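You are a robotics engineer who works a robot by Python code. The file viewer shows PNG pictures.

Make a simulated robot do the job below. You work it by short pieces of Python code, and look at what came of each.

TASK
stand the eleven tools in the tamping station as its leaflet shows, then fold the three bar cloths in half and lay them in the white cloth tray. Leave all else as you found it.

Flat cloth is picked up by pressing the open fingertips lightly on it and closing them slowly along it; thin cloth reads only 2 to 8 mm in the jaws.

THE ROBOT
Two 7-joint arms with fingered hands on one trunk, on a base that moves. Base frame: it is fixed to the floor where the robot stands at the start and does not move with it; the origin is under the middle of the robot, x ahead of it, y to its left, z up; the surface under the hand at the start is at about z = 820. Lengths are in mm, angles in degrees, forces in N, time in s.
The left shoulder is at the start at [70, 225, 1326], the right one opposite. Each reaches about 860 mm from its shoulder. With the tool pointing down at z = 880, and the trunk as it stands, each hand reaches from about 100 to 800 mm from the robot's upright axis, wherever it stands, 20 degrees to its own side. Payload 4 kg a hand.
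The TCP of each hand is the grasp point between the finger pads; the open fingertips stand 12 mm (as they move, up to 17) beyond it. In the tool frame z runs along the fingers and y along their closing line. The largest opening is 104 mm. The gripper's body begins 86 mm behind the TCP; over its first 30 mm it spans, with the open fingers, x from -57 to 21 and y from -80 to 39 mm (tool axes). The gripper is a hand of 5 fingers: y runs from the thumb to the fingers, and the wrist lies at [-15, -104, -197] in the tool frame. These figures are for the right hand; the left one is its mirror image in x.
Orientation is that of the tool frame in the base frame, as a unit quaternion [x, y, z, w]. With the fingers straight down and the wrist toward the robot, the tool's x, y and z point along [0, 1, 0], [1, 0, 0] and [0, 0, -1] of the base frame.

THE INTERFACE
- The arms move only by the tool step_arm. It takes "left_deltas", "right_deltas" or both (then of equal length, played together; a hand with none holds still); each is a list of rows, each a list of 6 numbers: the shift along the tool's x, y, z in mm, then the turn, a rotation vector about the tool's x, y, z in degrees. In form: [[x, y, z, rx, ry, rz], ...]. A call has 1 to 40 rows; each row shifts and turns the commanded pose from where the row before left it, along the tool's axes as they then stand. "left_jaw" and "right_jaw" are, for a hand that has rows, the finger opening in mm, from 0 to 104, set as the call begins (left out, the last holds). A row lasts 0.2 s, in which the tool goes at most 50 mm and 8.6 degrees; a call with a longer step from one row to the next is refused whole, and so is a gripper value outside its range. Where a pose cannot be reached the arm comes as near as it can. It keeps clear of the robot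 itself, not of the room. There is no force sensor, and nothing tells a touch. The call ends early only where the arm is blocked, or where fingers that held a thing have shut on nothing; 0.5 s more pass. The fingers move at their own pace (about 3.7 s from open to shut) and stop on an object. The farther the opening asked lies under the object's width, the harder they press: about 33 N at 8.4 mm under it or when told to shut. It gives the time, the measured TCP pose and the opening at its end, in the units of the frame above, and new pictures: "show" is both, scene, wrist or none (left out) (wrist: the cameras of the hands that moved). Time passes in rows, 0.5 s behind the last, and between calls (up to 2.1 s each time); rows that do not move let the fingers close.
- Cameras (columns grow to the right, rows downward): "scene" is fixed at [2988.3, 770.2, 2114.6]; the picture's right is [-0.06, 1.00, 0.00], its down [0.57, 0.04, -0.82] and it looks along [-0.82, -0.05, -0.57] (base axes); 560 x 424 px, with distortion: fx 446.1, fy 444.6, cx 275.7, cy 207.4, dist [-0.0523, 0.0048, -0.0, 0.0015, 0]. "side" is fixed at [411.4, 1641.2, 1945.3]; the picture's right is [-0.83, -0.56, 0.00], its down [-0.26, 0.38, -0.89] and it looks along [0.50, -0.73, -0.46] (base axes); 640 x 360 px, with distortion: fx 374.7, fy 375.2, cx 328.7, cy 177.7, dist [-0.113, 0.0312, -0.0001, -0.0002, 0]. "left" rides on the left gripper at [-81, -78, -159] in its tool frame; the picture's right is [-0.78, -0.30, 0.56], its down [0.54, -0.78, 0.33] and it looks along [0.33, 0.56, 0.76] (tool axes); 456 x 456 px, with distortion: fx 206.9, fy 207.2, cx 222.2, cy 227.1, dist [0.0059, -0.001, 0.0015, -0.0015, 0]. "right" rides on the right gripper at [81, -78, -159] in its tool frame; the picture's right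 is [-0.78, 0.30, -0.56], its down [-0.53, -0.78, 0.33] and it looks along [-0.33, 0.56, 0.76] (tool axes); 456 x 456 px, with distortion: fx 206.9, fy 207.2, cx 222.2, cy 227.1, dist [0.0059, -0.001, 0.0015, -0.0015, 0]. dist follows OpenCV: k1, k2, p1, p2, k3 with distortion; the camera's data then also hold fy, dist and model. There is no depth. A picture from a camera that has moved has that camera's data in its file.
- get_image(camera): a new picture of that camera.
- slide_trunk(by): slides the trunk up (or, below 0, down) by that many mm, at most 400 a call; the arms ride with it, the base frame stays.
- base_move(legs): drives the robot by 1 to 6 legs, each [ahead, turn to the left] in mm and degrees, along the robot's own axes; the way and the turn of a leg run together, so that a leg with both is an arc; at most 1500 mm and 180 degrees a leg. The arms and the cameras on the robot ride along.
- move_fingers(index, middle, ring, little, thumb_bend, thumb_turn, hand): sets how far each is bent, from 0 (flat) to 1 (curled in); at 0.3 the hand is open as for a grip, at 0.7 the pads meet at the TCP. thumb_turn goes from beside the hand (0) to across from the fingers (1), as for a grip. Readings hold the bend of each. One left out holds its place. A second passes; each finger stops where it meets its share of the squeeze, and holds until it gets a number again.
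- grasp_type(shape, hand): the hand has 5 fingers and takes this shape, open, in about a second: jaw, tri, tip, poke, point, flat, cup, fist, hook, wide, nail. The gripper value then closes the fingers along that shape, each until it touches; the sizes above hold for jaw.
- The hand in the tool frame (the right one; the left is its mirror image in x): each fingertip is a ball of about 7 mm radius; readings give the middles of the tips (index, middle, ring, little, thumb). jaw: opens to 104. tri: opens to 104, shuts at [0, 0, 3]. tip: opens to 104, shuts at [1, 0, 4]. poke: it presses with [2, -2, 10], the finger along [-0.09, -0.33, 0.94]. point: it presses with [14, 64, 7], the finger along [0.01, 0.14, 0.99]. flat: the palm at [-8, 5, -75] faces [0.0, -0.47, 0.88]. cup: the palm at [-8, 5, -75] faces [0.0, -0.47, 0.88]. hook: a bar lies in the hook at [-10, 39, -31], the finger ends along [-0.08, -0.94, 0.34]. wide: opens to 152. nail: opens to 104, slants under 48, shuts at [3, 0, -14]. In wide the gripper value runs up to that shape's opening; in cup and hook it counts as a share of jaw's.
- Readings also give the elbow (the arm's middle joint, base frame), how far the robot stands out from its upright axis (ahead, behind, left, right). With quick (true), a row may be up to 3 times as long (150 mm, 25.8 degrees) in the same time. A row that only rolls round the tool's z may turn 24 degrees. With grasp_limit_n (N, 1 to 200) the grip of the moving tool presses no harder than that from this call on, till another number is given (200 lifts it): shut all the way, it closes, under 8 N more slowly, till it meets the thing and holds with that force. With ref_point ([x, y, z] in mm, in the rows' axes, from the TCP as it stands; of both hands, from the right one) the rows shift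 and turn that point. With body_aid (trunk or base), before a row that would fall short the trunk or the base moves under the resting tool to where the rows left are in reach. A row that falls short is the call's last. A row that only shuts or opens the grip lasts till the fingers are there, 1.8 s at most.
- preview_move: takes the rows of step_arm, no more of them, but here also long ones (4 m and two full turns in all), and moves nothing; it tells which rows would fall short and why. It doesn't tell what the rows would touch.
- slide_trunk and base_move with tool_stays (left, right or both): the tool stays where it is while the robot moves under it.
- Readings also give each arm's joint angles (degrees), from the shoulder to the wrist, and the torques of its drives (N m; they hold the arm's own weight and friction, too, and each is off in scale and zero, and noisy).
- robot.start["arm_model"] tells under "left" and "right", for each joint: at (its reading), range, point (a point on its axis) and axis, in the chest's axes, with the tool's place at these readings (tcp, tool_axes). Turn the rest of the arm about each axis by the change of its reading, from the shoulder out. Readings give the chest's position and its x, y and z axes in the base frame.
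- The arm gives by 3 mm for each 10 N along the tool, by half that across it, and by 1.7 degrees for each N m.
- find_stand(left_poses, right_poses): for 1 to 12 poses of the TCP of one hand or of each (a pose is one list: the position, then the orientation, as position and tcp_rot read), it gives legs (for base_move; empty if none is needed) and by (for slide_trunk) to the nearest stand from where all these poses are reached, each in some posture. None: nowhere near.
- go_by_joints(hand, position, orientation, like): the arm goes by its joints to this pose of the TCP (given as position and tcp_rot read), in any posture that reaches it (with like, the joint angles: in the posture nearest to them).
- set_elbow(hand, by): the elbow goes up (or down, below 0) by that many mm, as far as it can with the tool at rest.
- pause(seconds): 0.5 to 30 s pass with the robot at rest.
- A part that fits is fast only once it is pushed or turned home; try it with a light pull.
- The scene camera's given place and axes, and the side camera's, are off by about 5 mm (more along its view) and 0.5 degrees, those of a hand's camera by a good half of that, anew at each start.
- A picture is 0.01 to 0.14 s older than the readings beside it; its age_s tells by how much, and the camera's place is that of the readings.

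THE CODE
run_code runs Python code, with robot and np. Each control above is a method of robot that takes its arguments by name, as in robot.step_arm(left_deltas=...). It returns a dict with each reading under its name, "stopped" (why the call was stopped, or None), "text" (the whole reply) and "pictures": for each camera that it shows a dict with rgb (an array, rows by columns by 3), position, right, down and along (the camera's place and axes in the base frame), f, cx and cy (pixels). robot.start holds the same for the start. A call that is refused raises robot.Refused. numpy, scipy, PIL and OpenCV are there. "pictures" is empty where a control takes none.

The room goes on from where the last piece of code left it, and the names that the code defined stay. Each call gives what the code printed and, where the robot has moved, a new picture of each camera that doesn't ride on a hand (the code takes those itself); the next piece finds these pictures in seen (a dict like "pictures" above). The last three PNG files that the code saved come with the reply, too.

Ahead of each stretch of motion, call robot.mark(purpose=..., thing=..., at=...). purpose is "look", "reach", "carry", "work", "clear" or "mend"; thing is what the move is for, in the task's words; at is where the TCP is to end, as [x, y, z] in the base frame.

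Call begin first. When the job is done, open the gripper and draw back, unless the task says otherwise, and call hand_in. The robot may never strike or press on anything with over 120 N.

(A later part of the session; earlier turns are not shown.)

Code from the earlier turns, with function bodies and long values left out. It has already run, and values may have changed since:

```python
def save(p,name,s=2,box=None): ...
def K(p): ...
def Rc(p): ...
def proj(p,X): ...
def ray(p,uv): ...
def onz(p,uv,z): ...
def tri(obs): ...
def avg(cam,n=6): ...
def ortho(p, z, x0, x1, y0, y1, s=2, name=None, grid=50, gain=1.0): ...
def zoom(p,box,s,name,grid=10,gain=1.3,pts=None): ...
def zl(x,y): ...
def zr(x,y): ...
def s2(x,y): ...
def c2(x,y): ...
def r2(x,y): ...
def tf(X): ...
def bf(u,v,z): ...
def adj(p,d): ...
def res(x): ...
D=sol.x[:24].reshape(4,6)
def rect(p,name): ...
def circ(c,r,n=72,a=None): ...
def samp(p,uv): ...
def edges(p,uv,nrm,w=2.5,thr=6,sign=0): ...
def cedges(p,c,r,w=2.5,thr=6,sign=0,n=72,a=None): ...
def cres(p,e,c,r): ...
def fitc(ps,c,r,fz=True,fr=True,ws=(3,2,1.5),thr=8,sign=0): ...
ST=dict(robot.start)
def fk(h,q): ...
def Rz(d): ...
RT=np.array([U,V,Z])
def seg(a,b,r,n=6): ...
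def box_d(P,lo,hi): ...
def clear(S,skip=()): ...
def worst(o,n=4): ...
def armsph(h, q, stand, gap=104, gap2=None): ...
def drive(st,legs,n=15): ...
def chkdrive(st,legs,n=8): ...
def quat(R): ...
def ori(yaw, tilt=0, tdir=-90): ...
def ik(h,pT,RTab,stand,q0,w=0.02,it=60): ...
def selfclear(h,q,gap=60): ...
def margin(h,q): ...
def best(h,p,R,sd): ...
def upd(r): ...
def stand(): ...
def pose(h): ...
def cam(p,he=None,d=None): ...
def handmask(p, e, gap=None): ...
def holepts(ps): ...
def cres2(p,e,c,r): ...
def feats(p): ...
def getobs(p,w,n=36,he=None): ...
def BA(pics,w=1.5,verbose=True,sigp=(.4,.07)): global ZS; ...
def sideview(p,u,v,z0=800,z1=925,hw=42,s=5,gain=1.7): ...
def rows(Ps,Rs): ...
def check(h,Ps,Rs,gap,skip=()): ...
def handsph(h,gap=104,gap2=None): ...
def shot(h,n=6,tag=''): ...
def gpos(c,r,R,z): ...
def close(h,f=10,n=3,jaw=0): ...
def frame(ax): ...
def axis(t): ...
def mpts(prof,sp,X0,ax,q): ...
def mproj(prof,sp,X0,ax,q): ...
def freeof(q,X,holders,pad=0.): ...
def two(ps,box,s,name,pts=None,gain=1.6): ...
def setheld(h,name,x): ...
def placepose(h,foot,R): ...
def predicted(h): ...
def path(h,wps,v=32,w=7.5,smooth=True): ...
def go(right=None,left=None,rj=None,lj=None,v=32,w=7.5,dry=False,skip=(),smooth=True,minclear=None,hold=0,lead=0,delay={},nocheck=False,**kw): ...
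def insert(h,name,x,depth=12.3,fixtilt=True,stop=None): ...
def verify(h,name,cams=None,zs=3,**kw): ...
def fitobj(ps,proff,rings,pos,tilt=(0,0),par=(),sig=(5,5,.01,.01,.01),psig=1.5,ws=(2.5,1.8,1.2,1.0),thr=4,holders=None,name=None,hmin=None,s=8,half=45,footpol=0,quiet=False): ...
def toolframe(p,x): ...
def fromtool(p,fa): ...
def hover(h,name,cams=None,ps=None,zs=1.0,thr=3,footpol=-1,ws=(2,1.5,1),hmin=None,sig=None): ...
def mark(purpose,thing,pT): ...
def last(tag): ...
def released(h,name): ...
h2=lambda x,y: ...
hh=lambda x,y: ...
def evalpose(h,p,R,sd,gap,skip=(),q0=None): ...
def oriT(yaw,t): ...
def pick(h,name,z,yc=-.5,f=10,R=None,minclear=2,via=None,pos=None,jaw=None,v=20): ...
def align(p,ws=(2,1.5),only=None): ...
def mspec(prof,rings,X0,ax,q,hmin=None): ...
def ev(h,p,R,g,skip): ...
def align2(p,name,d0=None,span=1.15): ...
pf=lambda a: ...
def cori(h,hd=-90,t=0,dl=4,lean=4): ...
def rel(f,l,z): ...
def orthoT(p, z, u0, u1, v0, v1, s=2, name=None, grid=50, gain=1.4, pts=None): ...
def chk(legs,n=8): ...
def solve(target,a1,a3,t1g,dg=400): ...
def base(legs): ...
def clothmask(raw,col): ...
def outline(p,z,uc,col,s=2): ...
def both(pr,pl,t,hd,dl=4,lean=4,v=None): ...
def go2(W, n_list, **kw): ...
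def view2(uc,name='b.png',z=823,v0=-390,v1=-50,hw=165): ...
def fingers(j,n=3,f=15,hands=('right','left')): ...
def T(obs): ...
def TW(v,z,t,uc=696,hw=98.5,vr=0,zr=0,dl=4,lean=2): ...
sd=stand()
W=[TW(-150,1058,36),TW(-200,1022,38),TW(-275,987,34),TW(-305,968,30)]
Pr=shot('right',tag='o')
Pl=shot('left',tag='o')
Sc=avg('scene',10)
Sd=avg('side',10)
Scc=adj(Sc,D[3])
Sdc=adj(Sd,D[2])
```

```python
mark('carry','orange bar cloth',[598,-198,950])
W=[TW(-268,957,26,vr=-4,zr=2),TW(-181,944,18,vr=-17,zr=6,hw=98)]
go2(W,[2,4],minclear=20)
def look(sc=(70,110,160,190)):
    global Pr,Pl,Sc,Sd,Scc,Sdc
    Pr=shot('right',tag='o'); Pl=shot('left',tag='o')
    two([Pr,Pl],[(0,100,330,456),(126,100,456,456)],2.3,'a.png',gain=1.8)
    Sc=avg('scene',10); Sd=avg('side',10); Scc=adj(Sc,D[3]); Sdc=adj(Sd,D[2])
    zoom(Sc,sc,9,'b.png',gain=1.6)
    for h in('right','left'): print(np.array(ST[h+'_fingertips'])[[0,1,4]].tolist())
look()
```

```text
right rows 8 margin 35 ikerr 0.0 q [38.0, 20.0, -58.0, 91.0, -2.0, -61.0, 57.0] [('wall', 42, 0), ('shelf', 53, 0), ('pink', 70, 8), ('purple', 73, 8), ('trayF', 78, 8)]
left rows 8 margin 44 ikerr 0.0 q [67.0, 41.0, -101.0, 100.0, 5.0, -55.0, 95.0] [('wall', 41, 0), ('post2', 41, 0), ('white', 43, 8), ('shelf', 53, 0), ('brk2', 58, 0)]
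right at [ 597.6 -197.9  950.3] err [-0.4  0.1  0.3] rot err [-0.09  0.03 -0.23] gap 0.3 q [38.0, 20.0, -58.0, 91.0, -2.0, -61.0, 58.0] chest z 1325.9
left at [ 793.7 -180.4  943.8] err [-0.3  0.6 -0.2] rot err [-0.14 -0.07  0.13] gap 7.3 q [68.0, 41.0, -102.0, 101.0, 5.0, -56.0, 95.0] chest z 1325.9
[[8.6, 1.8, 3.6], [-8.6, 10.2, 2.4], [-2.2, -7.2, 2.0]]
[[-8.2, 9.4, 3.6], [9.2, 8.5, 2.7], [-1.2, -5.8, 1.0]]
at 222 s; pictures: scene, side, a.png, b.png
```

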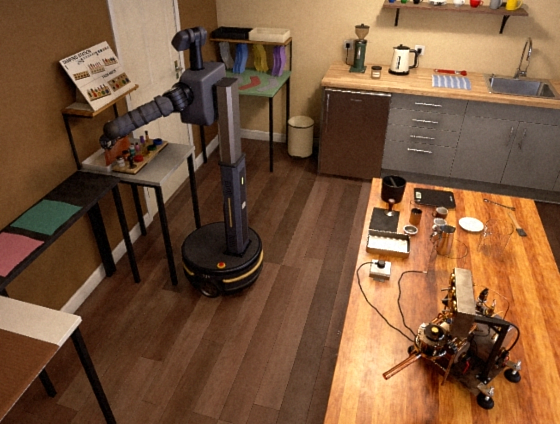

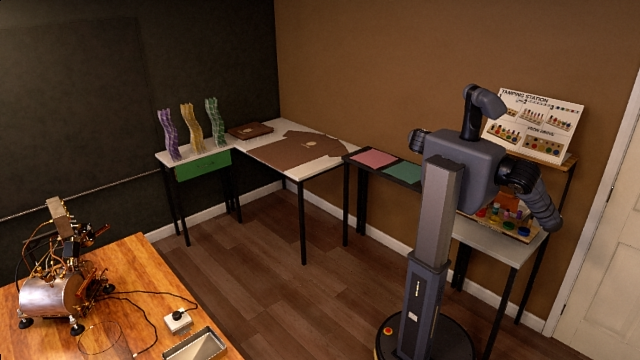

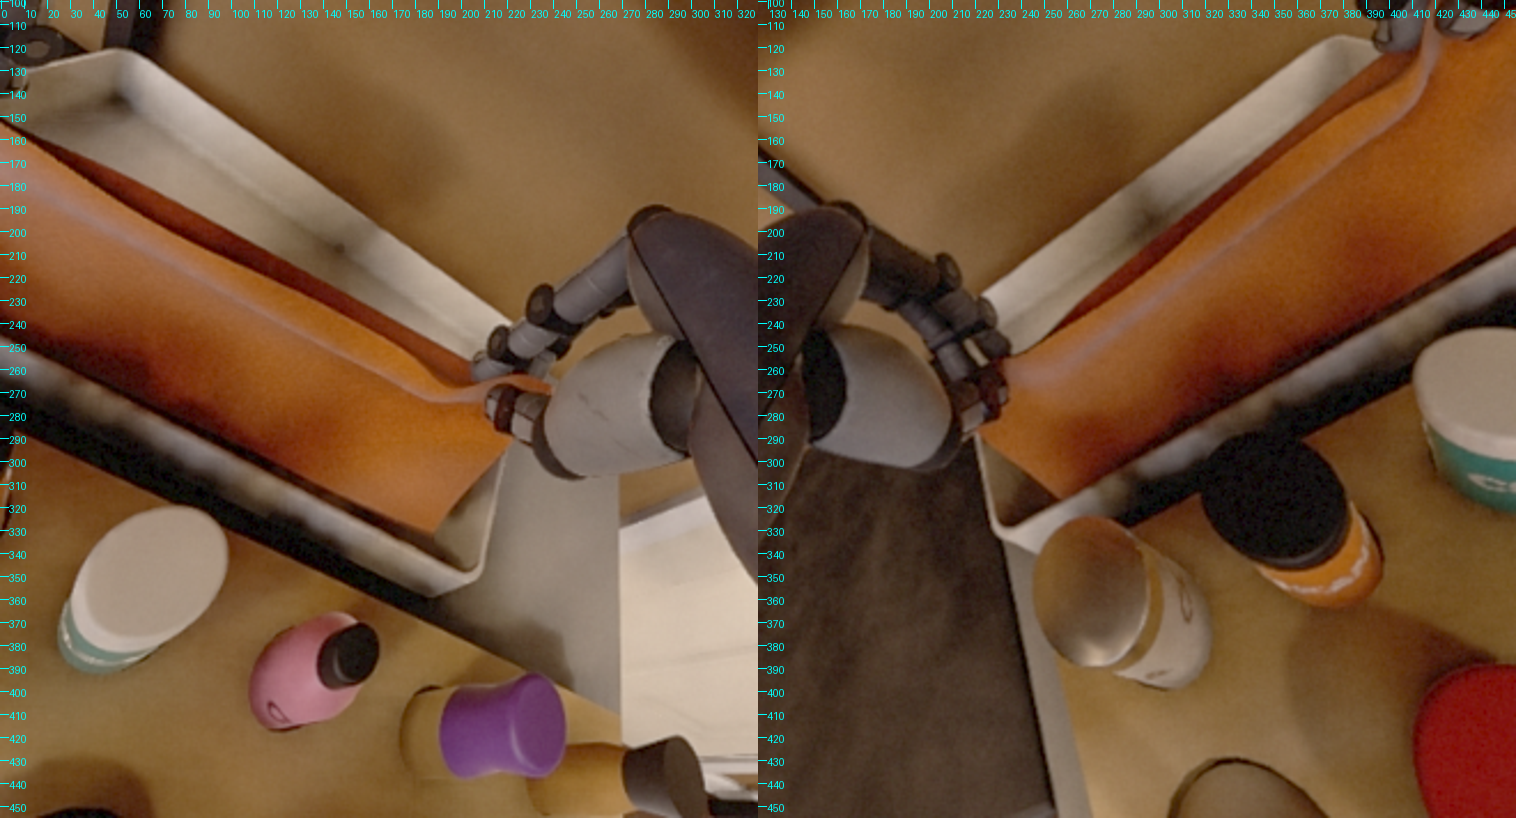

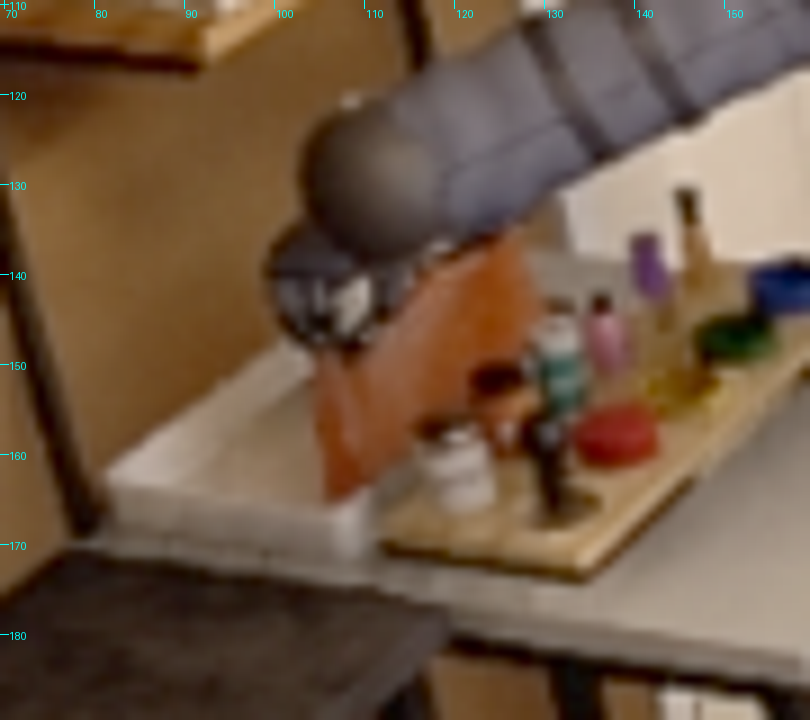

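```python
mark('work','orange bar cloth',[598,-282,860])
W=[TW(-189,931,17,vr=-15,zr=9,hw=98),TW(-222,917,16,vr=-1,zr=3),TW(-262,886,15,vr=4,zr=-2),TW(-290,860,14,vr=8)]
go2(W,[1,2,3,2],minclear=10)
look()
view2(696,'c.png',826,v0=-370,v1=-130,hw=175)
```

```text
right rows 10 margin 27 ikerr 0.0 q [46.0, 6.0, -59.0, 50.0, 3.0, -38.0, 54.0] [('table', 26, 10), ('trayN', 35, 10), ('trayB', 36, 10), ('wall', 49, 10), ('purple', 54, 9)]
left rows 10 margin 32 ikerr 0.0 q [65.0, 23.0, -104.0, 58.0, 15.0, -31.0, 89.0] [('table', 25, 10), ('trayB', 26, 10), ('trayFar', 34, 10), ('post2', 39, 10), ('wall', 40, 10)]
right at [ 597. -282.  860.] err [-0.5 -0.   0. ] rot err [-0.21 -0.08 -0.11] gap 0.3 q [45.0, 6.0, -58.0, 50.0, 2.0, -38.0, 54.0] chest z 1327.5
left at [ 794.4 -289.4  859.5] err [-0.1  0.6 -0.5] rot err [-0.08 -0.03  0.02] gap 7.3 q [64.0, 23.0, -102.0, 58.0, 15.0, -31.0, 88.0] chest z 1327.5
[[8.6, 1.8, 3.6], [-8.6, 10.2, 2.4], [-2.2, -7.2, 2.0]]
[[-8.2, 9.4, 3.6], [9.2, 8.5, 2.7], [-1.2, -5.8, 1.0]]
at 225 s; pictures: scene, side, a.png, b.png, c.png
```

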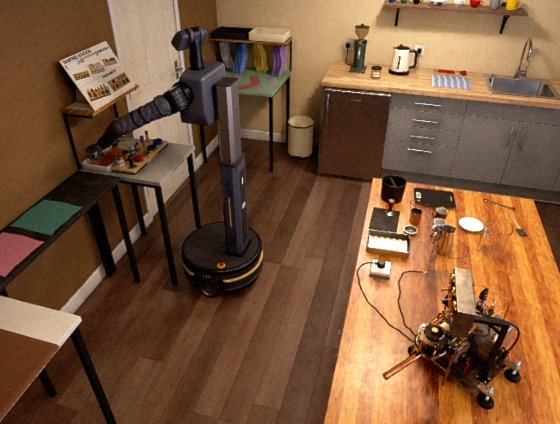

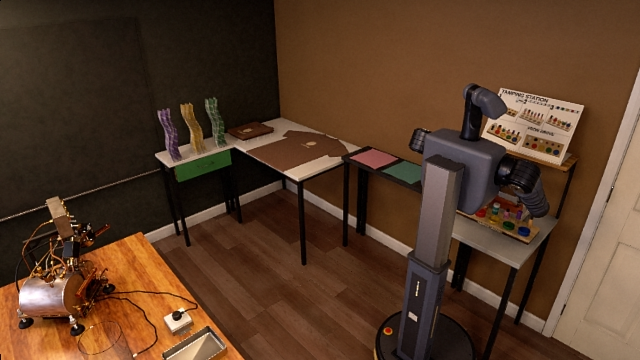

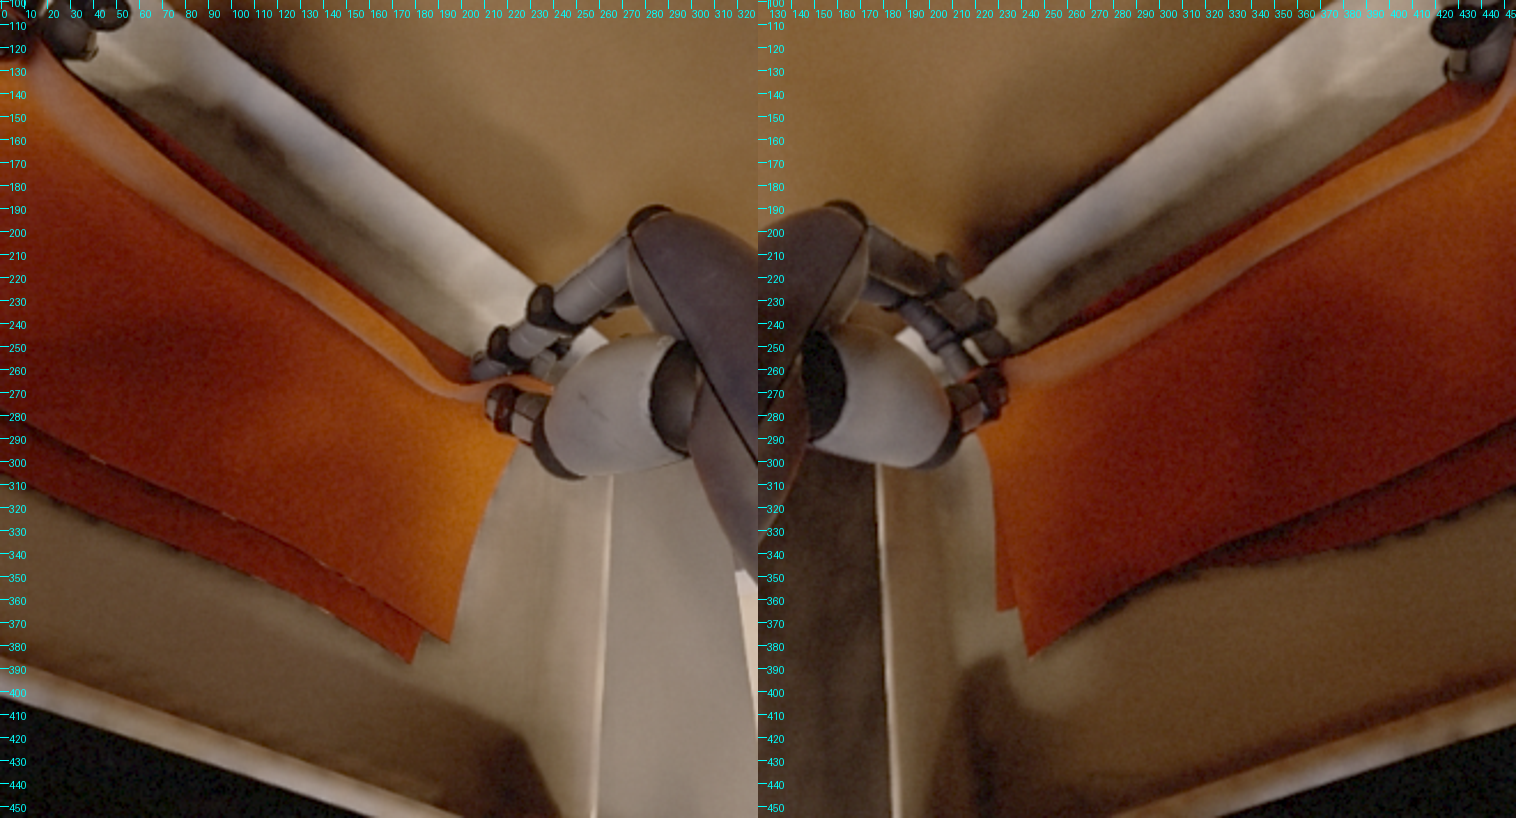

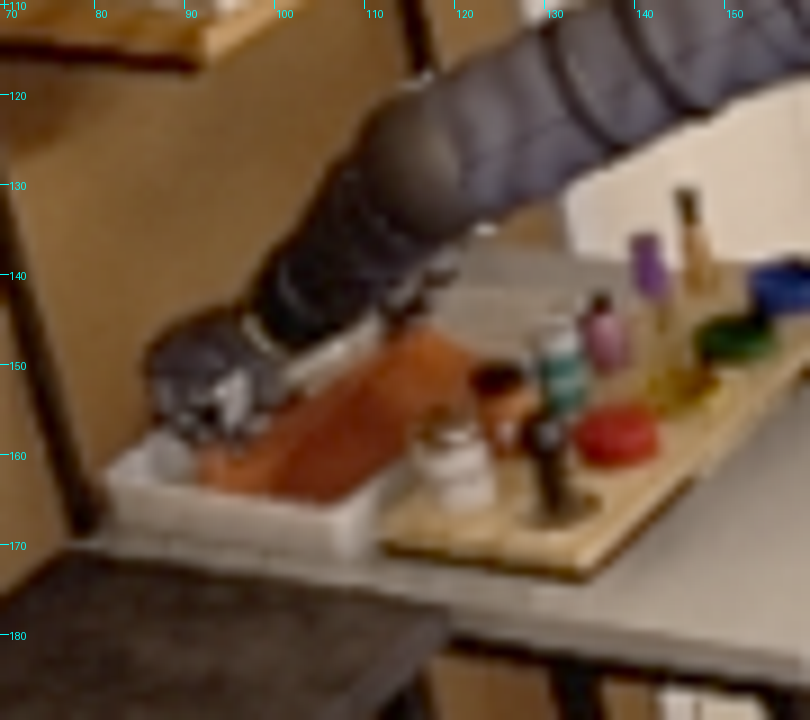

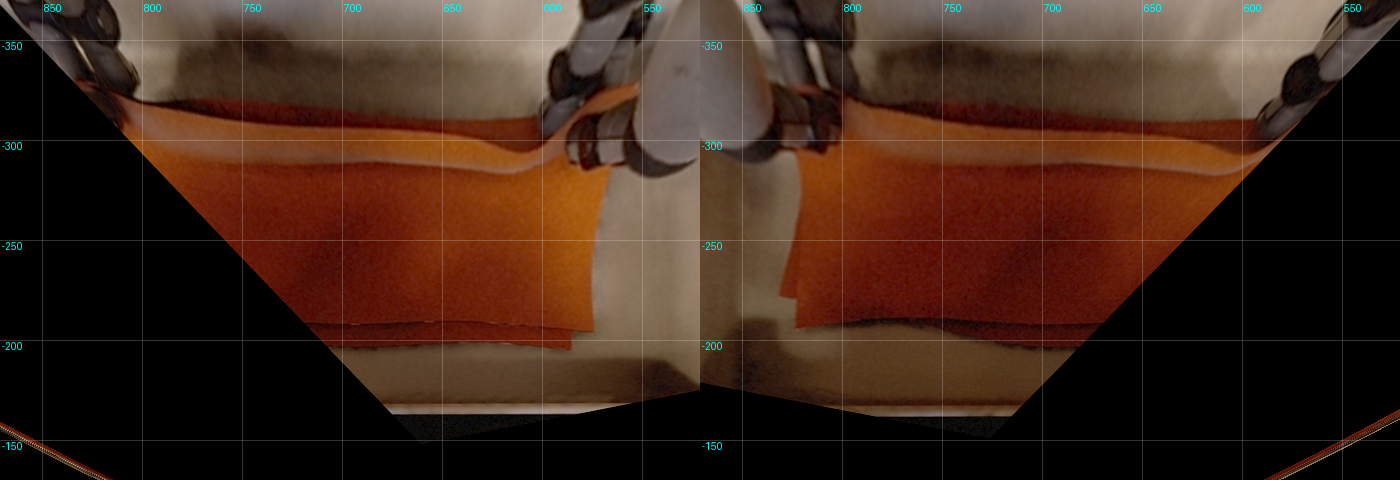

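```python
W=[TW(-300,846,16,vr=14)]
go2(W,[2],minclear=5)
mark('clear','orange bar cloth',[598,-275,905])
fingers(24,2,15)
W=[TW(-300,875,18,vr=12),TW(-280,915,20,vr=5)]
go2(W,[2,2],minclear=-2)
look()
view2(696,'c.png',829,v0=-370,v1=-130,hw=175)
```

```text
right rows 2 margin 24 ikerr 0.0 q [45.0, 4.0, -57.0, 45.0, -3.0, -33.0, 57.0] [('table', 12, 2), ('trayN', 21, 2), ('trayB', 28, 2), ('purple', 40, 2), ('wall', 47, 2)]
left rows 2 margin 27 ikerr 0.0 q [62.0, 20.0, -101.0, 51.0, 9.0, -28.0, 91.0] [('table', 11, 2), ('trayB', 12, 2), ('trayFar', 20, 2), ('wall', 32, 2), ('post2', 32, 2)]
right at [ 597.3 -285.5  847.2] err [-0.2  0.5  1.2] rot err [-0.23  0.1  -0.08] gap 0.3 q [45.0, 4.0, -57.0, 46.0, -3.0, -33.0, 57.0] chest z 1327.5
left at [ 794.6 -300.1  846.4] err [ 0.1 -0.1  0.4] rot err [-0.06 -0.07 -0.11] gap 7.3 q [62.0, 20.0, -100.0, 51.0, 10.0, -28.0, 90.0] chest z 1327.5
right gap 23.8 [[9.2, 19.2, 4.3], [-9.0, 19.4, 3.8], [-0.4, -20.1, 3.0]] [ 596.4 -285.9  846.4] t 226.9
left gap 24.8 [[-8.7, 18.8, 3.8], [8.7, 19.2, 4.4], [0.5, -20.7, 2.9]] [ 794.7 -300.1  846.1] t 226.9
right rows 6 margin 24 ikerr 0.0 q [43.0, 11.0, -56.0, 66.0, -4.0, -45.0, 56.0] [('table', 9, 0), ('trayB', 20, 0), ('trayN', 21, 0), ('purple', 40, 0), ('wall', 42, 2)]
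left rows 6 margin 27 ikerr 0.0 q [66.0, 30.0, -99.0, 73.0, 6.0, -40.0, 92.0] [('trayB', 7, 0), ('table', 9, 0), ('trayFar', 20, 0), ('wall', 28, 0), ('post2', 32, 0)]
right at [ 596.6 -274.7  914.8] err [-0.9  0.3 -0.2] rot err [ 0.14  0.01 -0.17] gap 23.8 q [44.0, 12.0, -57.0, 66.0, -3.0, -45.0, 57.0] chest z 1326.3
left at [ 794.  -279.9  914.8] err [-0.5  0.1 -0.2] rot err [0.08 0.26 0.05] gap 24.8 q [66.0, 30.0, -99.0, 73.0, 6.0, -40.0, 92.0] chest z 1326.3
[[9.2, 19.2, 4.3], [-9.0, 19.4, 3.8], [-0.4, -20.1, 3.0]]
[[-8.7, 18.8, 3.8], [8.7, 19.2, 4.4], [0.5, -20.7, 2.9]]
at 229 s; pictures: scene, side, a.png, b.png, c.png
```

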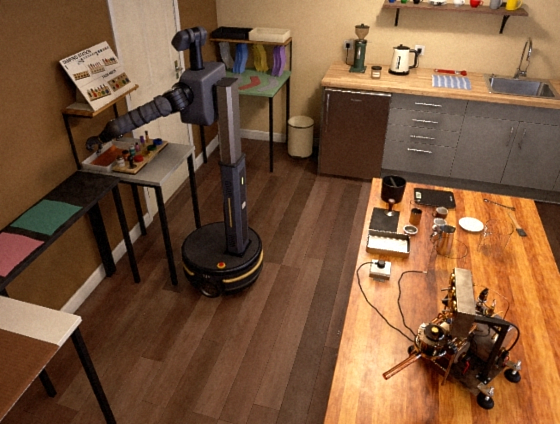

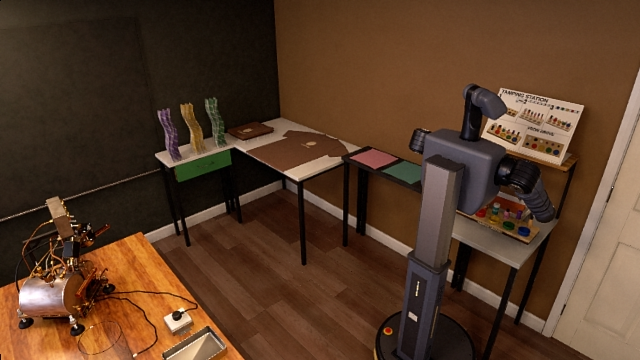

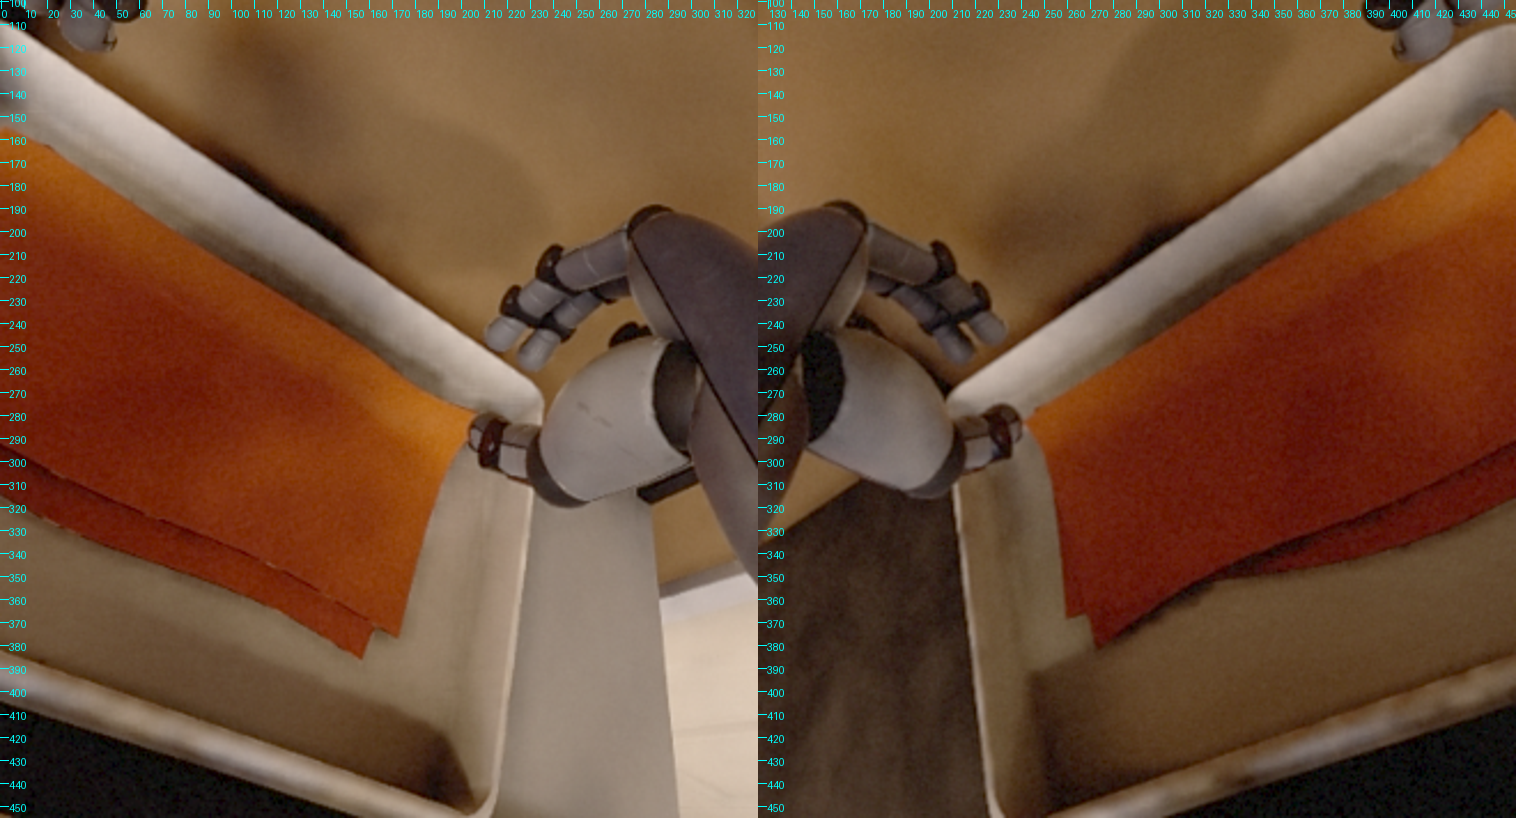

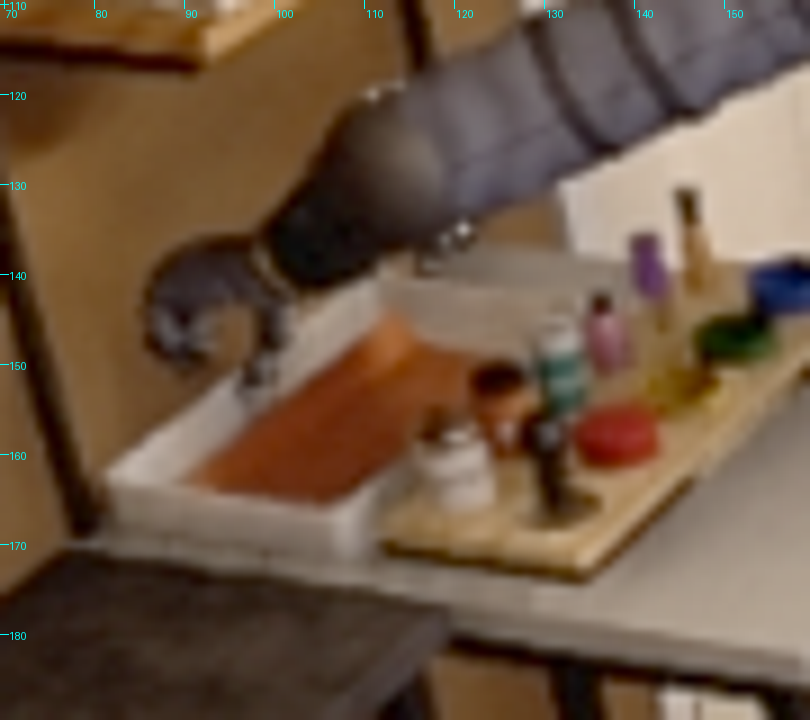

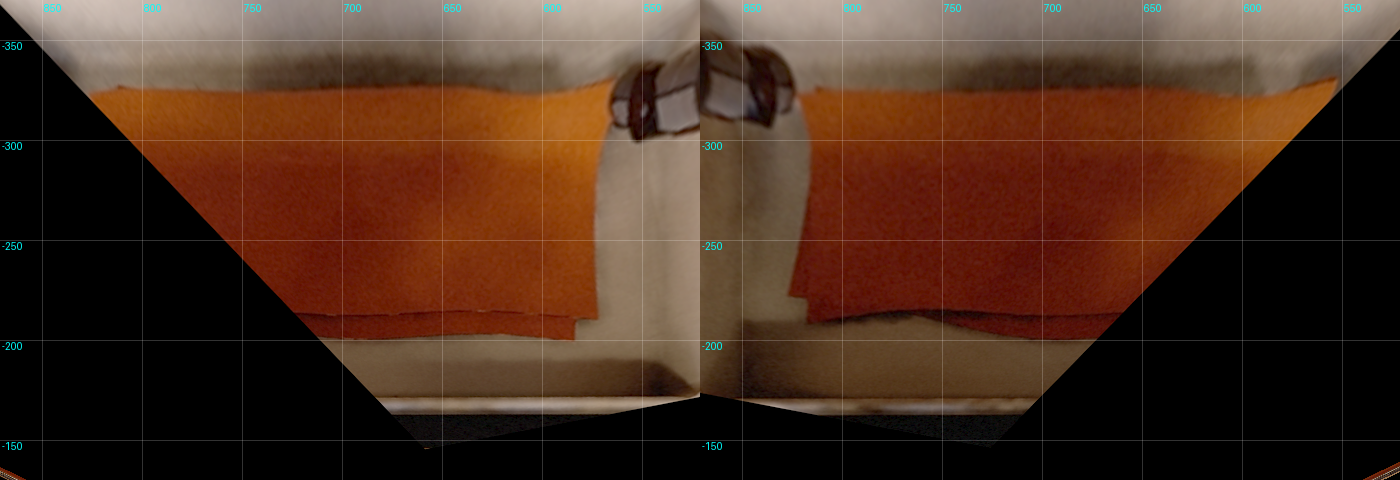

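```python
print('fold right',T([(cam(Pl),np.array([448,147.])),(Scc,np.array([112.5,144.3]))]))
print('fold right',T([(cam(Pl),np.array([448,147.])),(cam(Pr),np.array([208,281.]))]))
for z in(830,840,850,860): print(z,(RT@onz(cam(Pl),np.array([448,147.]),z)).round(0),(RT@onz(cam(Pl),np.array([247,277.]),z)).round(0))
# fold line seen by scene camera (side on) vs hand camera
for z in(830,840,850): print(z,[(RT@onz(Scc,np.array(q),z)).round(0).tolist() for q in([91,162.],[100,155.3],[108,149])],[(RT@onz(cam(Pl),np.array(q),z)).round(0).tolist() for q in([260,269.],[330,226.],[400,188])])
two([Pr,Pl],[(150,240,250,340),(200,240,300,340)],7,'a.png',gain=2)
two([Pr,Pl],[(0,110,100,210),(356,110,456,210)],7,'c.png',gain=2)
zoom(Sd,(470,170,540,230),12,'b.png',gain=1.6)
```

```text
fold right (array([ 556.9, -328. ,  833.9]), [[-1.6, -0.3], [0.2, 0.1]])
fold right (array([ 576. , -304.9,  856.8]), [[0.7, 0.6], [0.3, -0.6]])
830 [ 554. -330.  830.] [ 811. -326.  830.]
840 [ 562. -321.  840.] [ 807. -317.  840.]
850 [ 570. -312.  850.] [ 803. -308.  850.]
860 [ 578. -303.  860.] [ 798. -300.  860.]
830 [[794.0, -327.0, 830.0], [704.0, -325.0, 830.0], [616.0, -325.0, 830.0]] [[790.0, -325.0, 830.0], [690.0, -324.0, 830.0], [613.0, -318.0, 830.0]]
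840 [[810.0, -314.0, 840.0], [720.0, -311.0, 840.0], [633.0, -312.0, 840.0]] [[787.0, -317.0, 840.0], [691.0, -315.0, 840.0], [618.0, -309.0, 840.0]]
850 [[825.0, -301.0, 850.0], [736.0, -298.0, 850.0], [649.0, -298.0, 850.0]] [[784.0, -308.0, 850.0], [693.0, -307.0, 850.0], [624.0, -301.0, 850.0]]
at 229 s; pictures: a.png, c.png, b.png
```

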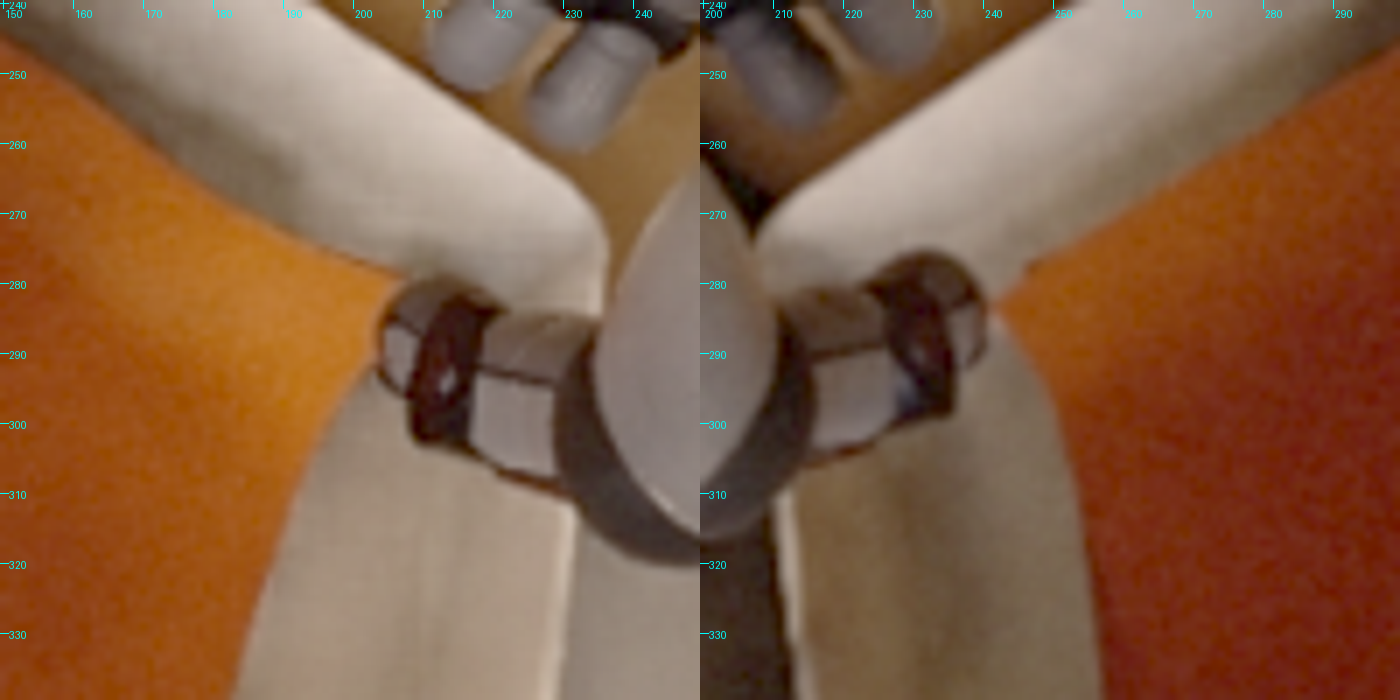

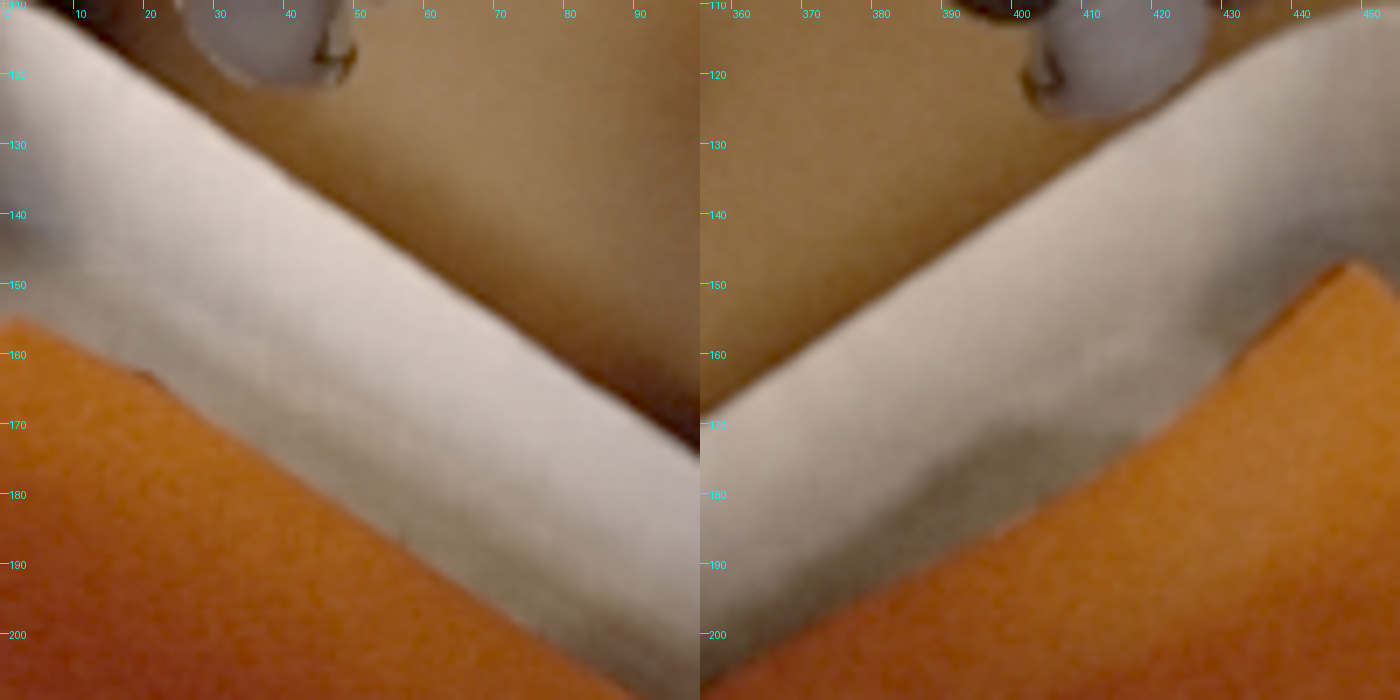

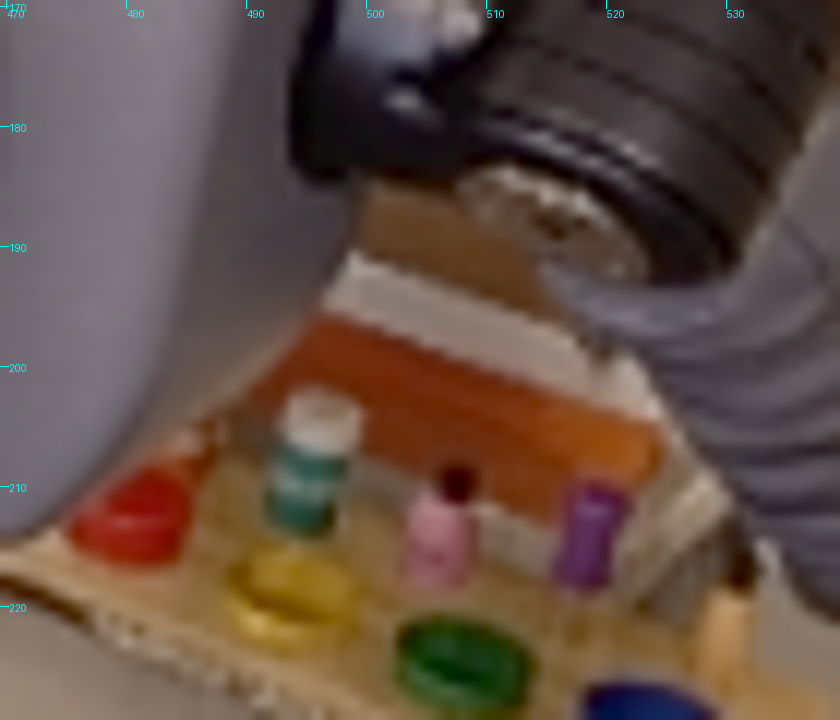

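```python
hd=stand()[2]
mark('clear','orange bar cloth',rel(480,-100,980))
W=[TW(-205,965,22),both(rel(480,-100,980),rel(480,100,980),10,hd,4,2)]
go2(W,[3,4],rj=64,lj=64,minclear=15)
L=solve((1328,420,-89.5),-150,160,85,650); print(L); chk(L)
```

```text
right rows 9 margin 20 ikerr 0.1 q [27.0, 34.0, -54.0, 124.0, 3.0, -81.0, 59.0] [('purple', 41, 6), ('pink', 47, 5), ('wall', 48, 0), ('trayN', 56, 0), ('trayB', 60, 0)]
left rows 9 margin 20 ikerr 0.0 q [67.0, 42.0, -100.0, 124.0, 13.0, -76.0, 94.0] [('tamper', 41, 7), ('wall', 43, 0), ('white', 43, 5), ('trayFar', 54, 0), ('orange', 54, 6)]
right at [546.8 -50.8 979.7] err [-0.2 -0.  -0.3] rot err [-0.39  0.13  0.04] gap 63.7 q [27.0, 35.0, -55.0, 124.0, 3.0, -81.0, 59.0] chest z 1326.5
left at [746.8 -56.  979.5] err [-0.1  0.3 -0.5] rot err [0.15 0.15 0.17] gap 62.4 q [68.0, 42.0, -101.0, 124.0, 13.0, -76.0, 94.0] chest z 1326.5
[[-150.0, 91.5], [659.2, 0.0], [160.0, -89.4]]
[[566.0, 523.0, -0.0], [1226.0, 522.0, -0.0], [1328.0, 420.0, -89.0]] [('Rtamper', 62), ('Rorange', 74), ('Bleg2', 75), ('Rteal', 78), ('Rwhite', 81), ('Bleg1', 92), ('Ltamper', 94), ('Rred', 96)]
at 231 s; pictures: scene, side
```

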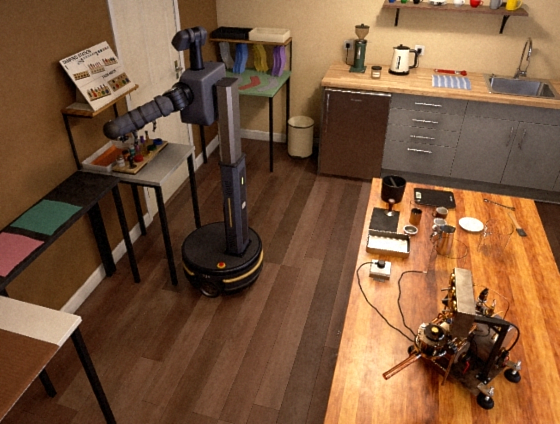

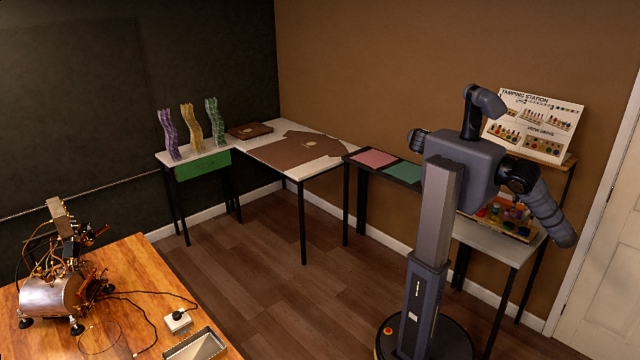

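```python
mark('reach','green bar cloth',[1228,-60,980])
base(L)
Pr=shot('right',tag='g'); Pl=shot('left',tag='g')
view2(1325,'b.png',823)
print(outline(cam(Pr),823,1325,'green')); print(outline(cam(Pl),823,1325,'green'))
```

```text
stand [1348.2  412.7  -90.1 1326.5] {}
{'u-115': (np.float64(-342.0), np.float64(-90.0)), 'u-100': (np.float64(-342.0), np.float64(-92.0)), 'u+0': (np.float64(-351.5), np.float64(-97.5)), 'u+100': (np.float64(-346.0), np.float64(-98.0)), 'u+115': (np.float64(-346.0), np.float64(-96.5)), 'v-330': (np.float64(1202.0), np.float64(1449.5)), 'v-222': (np.float64(1198.5), np.float64(1451.5)), 'v-115': (np.float64(1208.5), np.float64(1454.5))}
{'u-115': (np.float64(-342.0), np.float64(-90.0)), 'u-100': (np.float64(-341.5), np.float64(-91.0)), 'u+0': (np.float64(-351.5), np.float64(-96.5)), 'u+100': (np.float64(-346.0), np.float64(-98.5)), 'u+115': (np.float64(-346.0), np.float64(-95.0)), 'v-330': (np.float64(1202.5), np.float64(1449.5)), 'v-222': (np.float64(1198.5), np.float64(1451.5)), 'v-115': (np.float64(1209.0), np.float64(1455.0))}
at 242 s; pictures: scene, side, b.png
```

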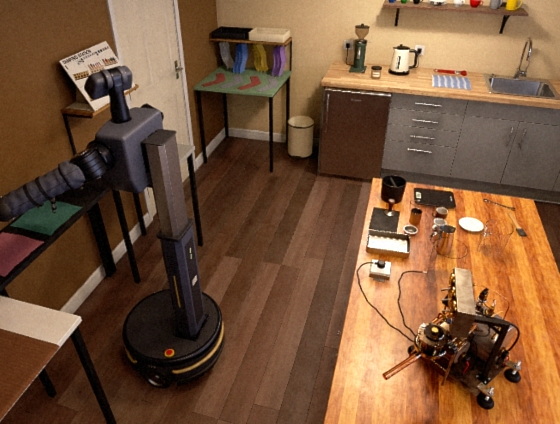

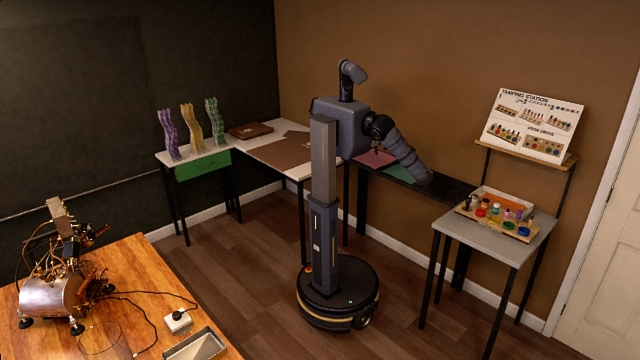

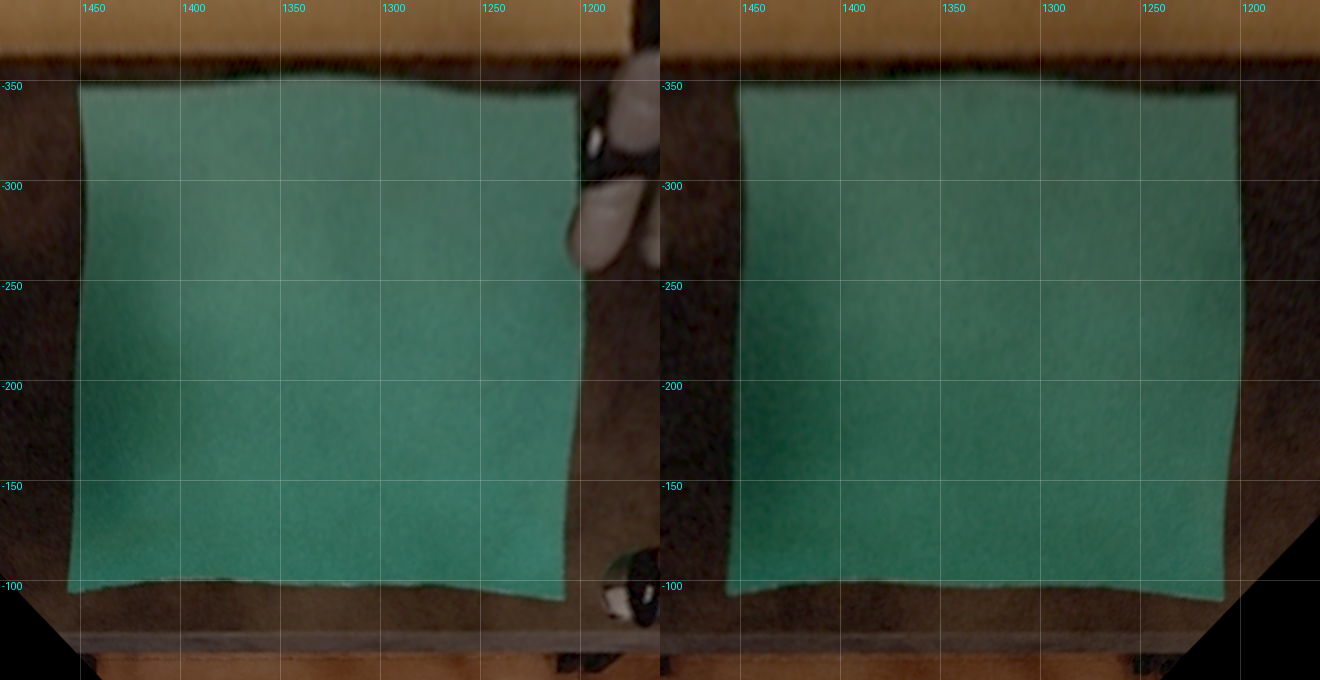

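```python
for h in('right','left'): print(np.array(ST[h+'_fingertips'])[[0,1,4]].tolist())
pr=np.array([1226.5,-217,0]); pl=np.array([1426,-221.5,0]); hd=-91
mark('reach','green bar cloth',pr+[0,0,830])
W=[both(pr+[3,35,895],pl+[3,35,895],3,hd,4,2),both(pr+[0,0,850],pl+[0,0,850],0,hd,4,2),both(pr+[0,0,836],pl+[0,0,836],0,hd,4,2),both(pr+[0,0,829.3],pl+[0,0,829.3],0,hd,4,2)]
go2(W,[4,2,2,2],skip=('bench',),minclear=15)
def tipz():
    for h in('right','left'):
        p,R=pose(h); t=np.array(ST[h+'_fingertips'])[[0,1,4]]; print(h,(p+t@R.T).round(1).tolist())
tipz()
Pr=shot('right',tag='g'); Pl=shot('left',tag='g')
view2(1325,'b.png',823)
```

```text
[[9.2, 39.1, 4.4], [-8.7, 39.2, 3.9], [-0.2, -40.9, 3.0]]
[[-9.2, 39.1, 3.8], [8.2, 38.0, 4.0], [-0.2, -40.0, 3.5]]
right rows 12 margin 20 ikerr 0.0 q [39.0, 20.0, -56.0, 68.0, 18.0, -51.0, 45.0] [('wall', 88, 10), ('table', 213, 0), ('leg2', 237, 0), ('tamper', 244, 4), ('station', 260, 4)]
left rows 12 margin 20 ikerr 0.0 q [63.0, 19.0, -102.0, 64.0, 33.0, -41.0, 75.0] [('wall', 84, 10), ('desk', 349, 12), ('shelf', 477, 5), ('brk2', 477, 6), ('table', 483, 12)]
right at [1226.8 -217.7  832.5] err [ 0.3 -0.7  3.2] rot err [-0.5  -0.04  0.03] gap 64.0 q [38.0, 20.0, -54.0, 69.0, 18.0, -51.0, 44.0] chest z 1326.8
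left at [1425.9 -222.1  832.1] err [-0.1 -0.6  2.8] rot err [-0.4   0.04 -0.04] gap 62.4 q [63.0, 19.0, -101.0, 65.0, 32.0, -41.0, 75.0] chest z 1326.8
right [[1238.2, -256.3, 828.9], [1220.3, -257.4, 828.7], [1224.5, -176.9, 829.0]]
left [[1413.2, -260.3, 829.0], [1431.0, -262.0, 829.0], [1429.1, -182.3, 828.2]]
at 245 s; pictures: scene, side, b.png
```

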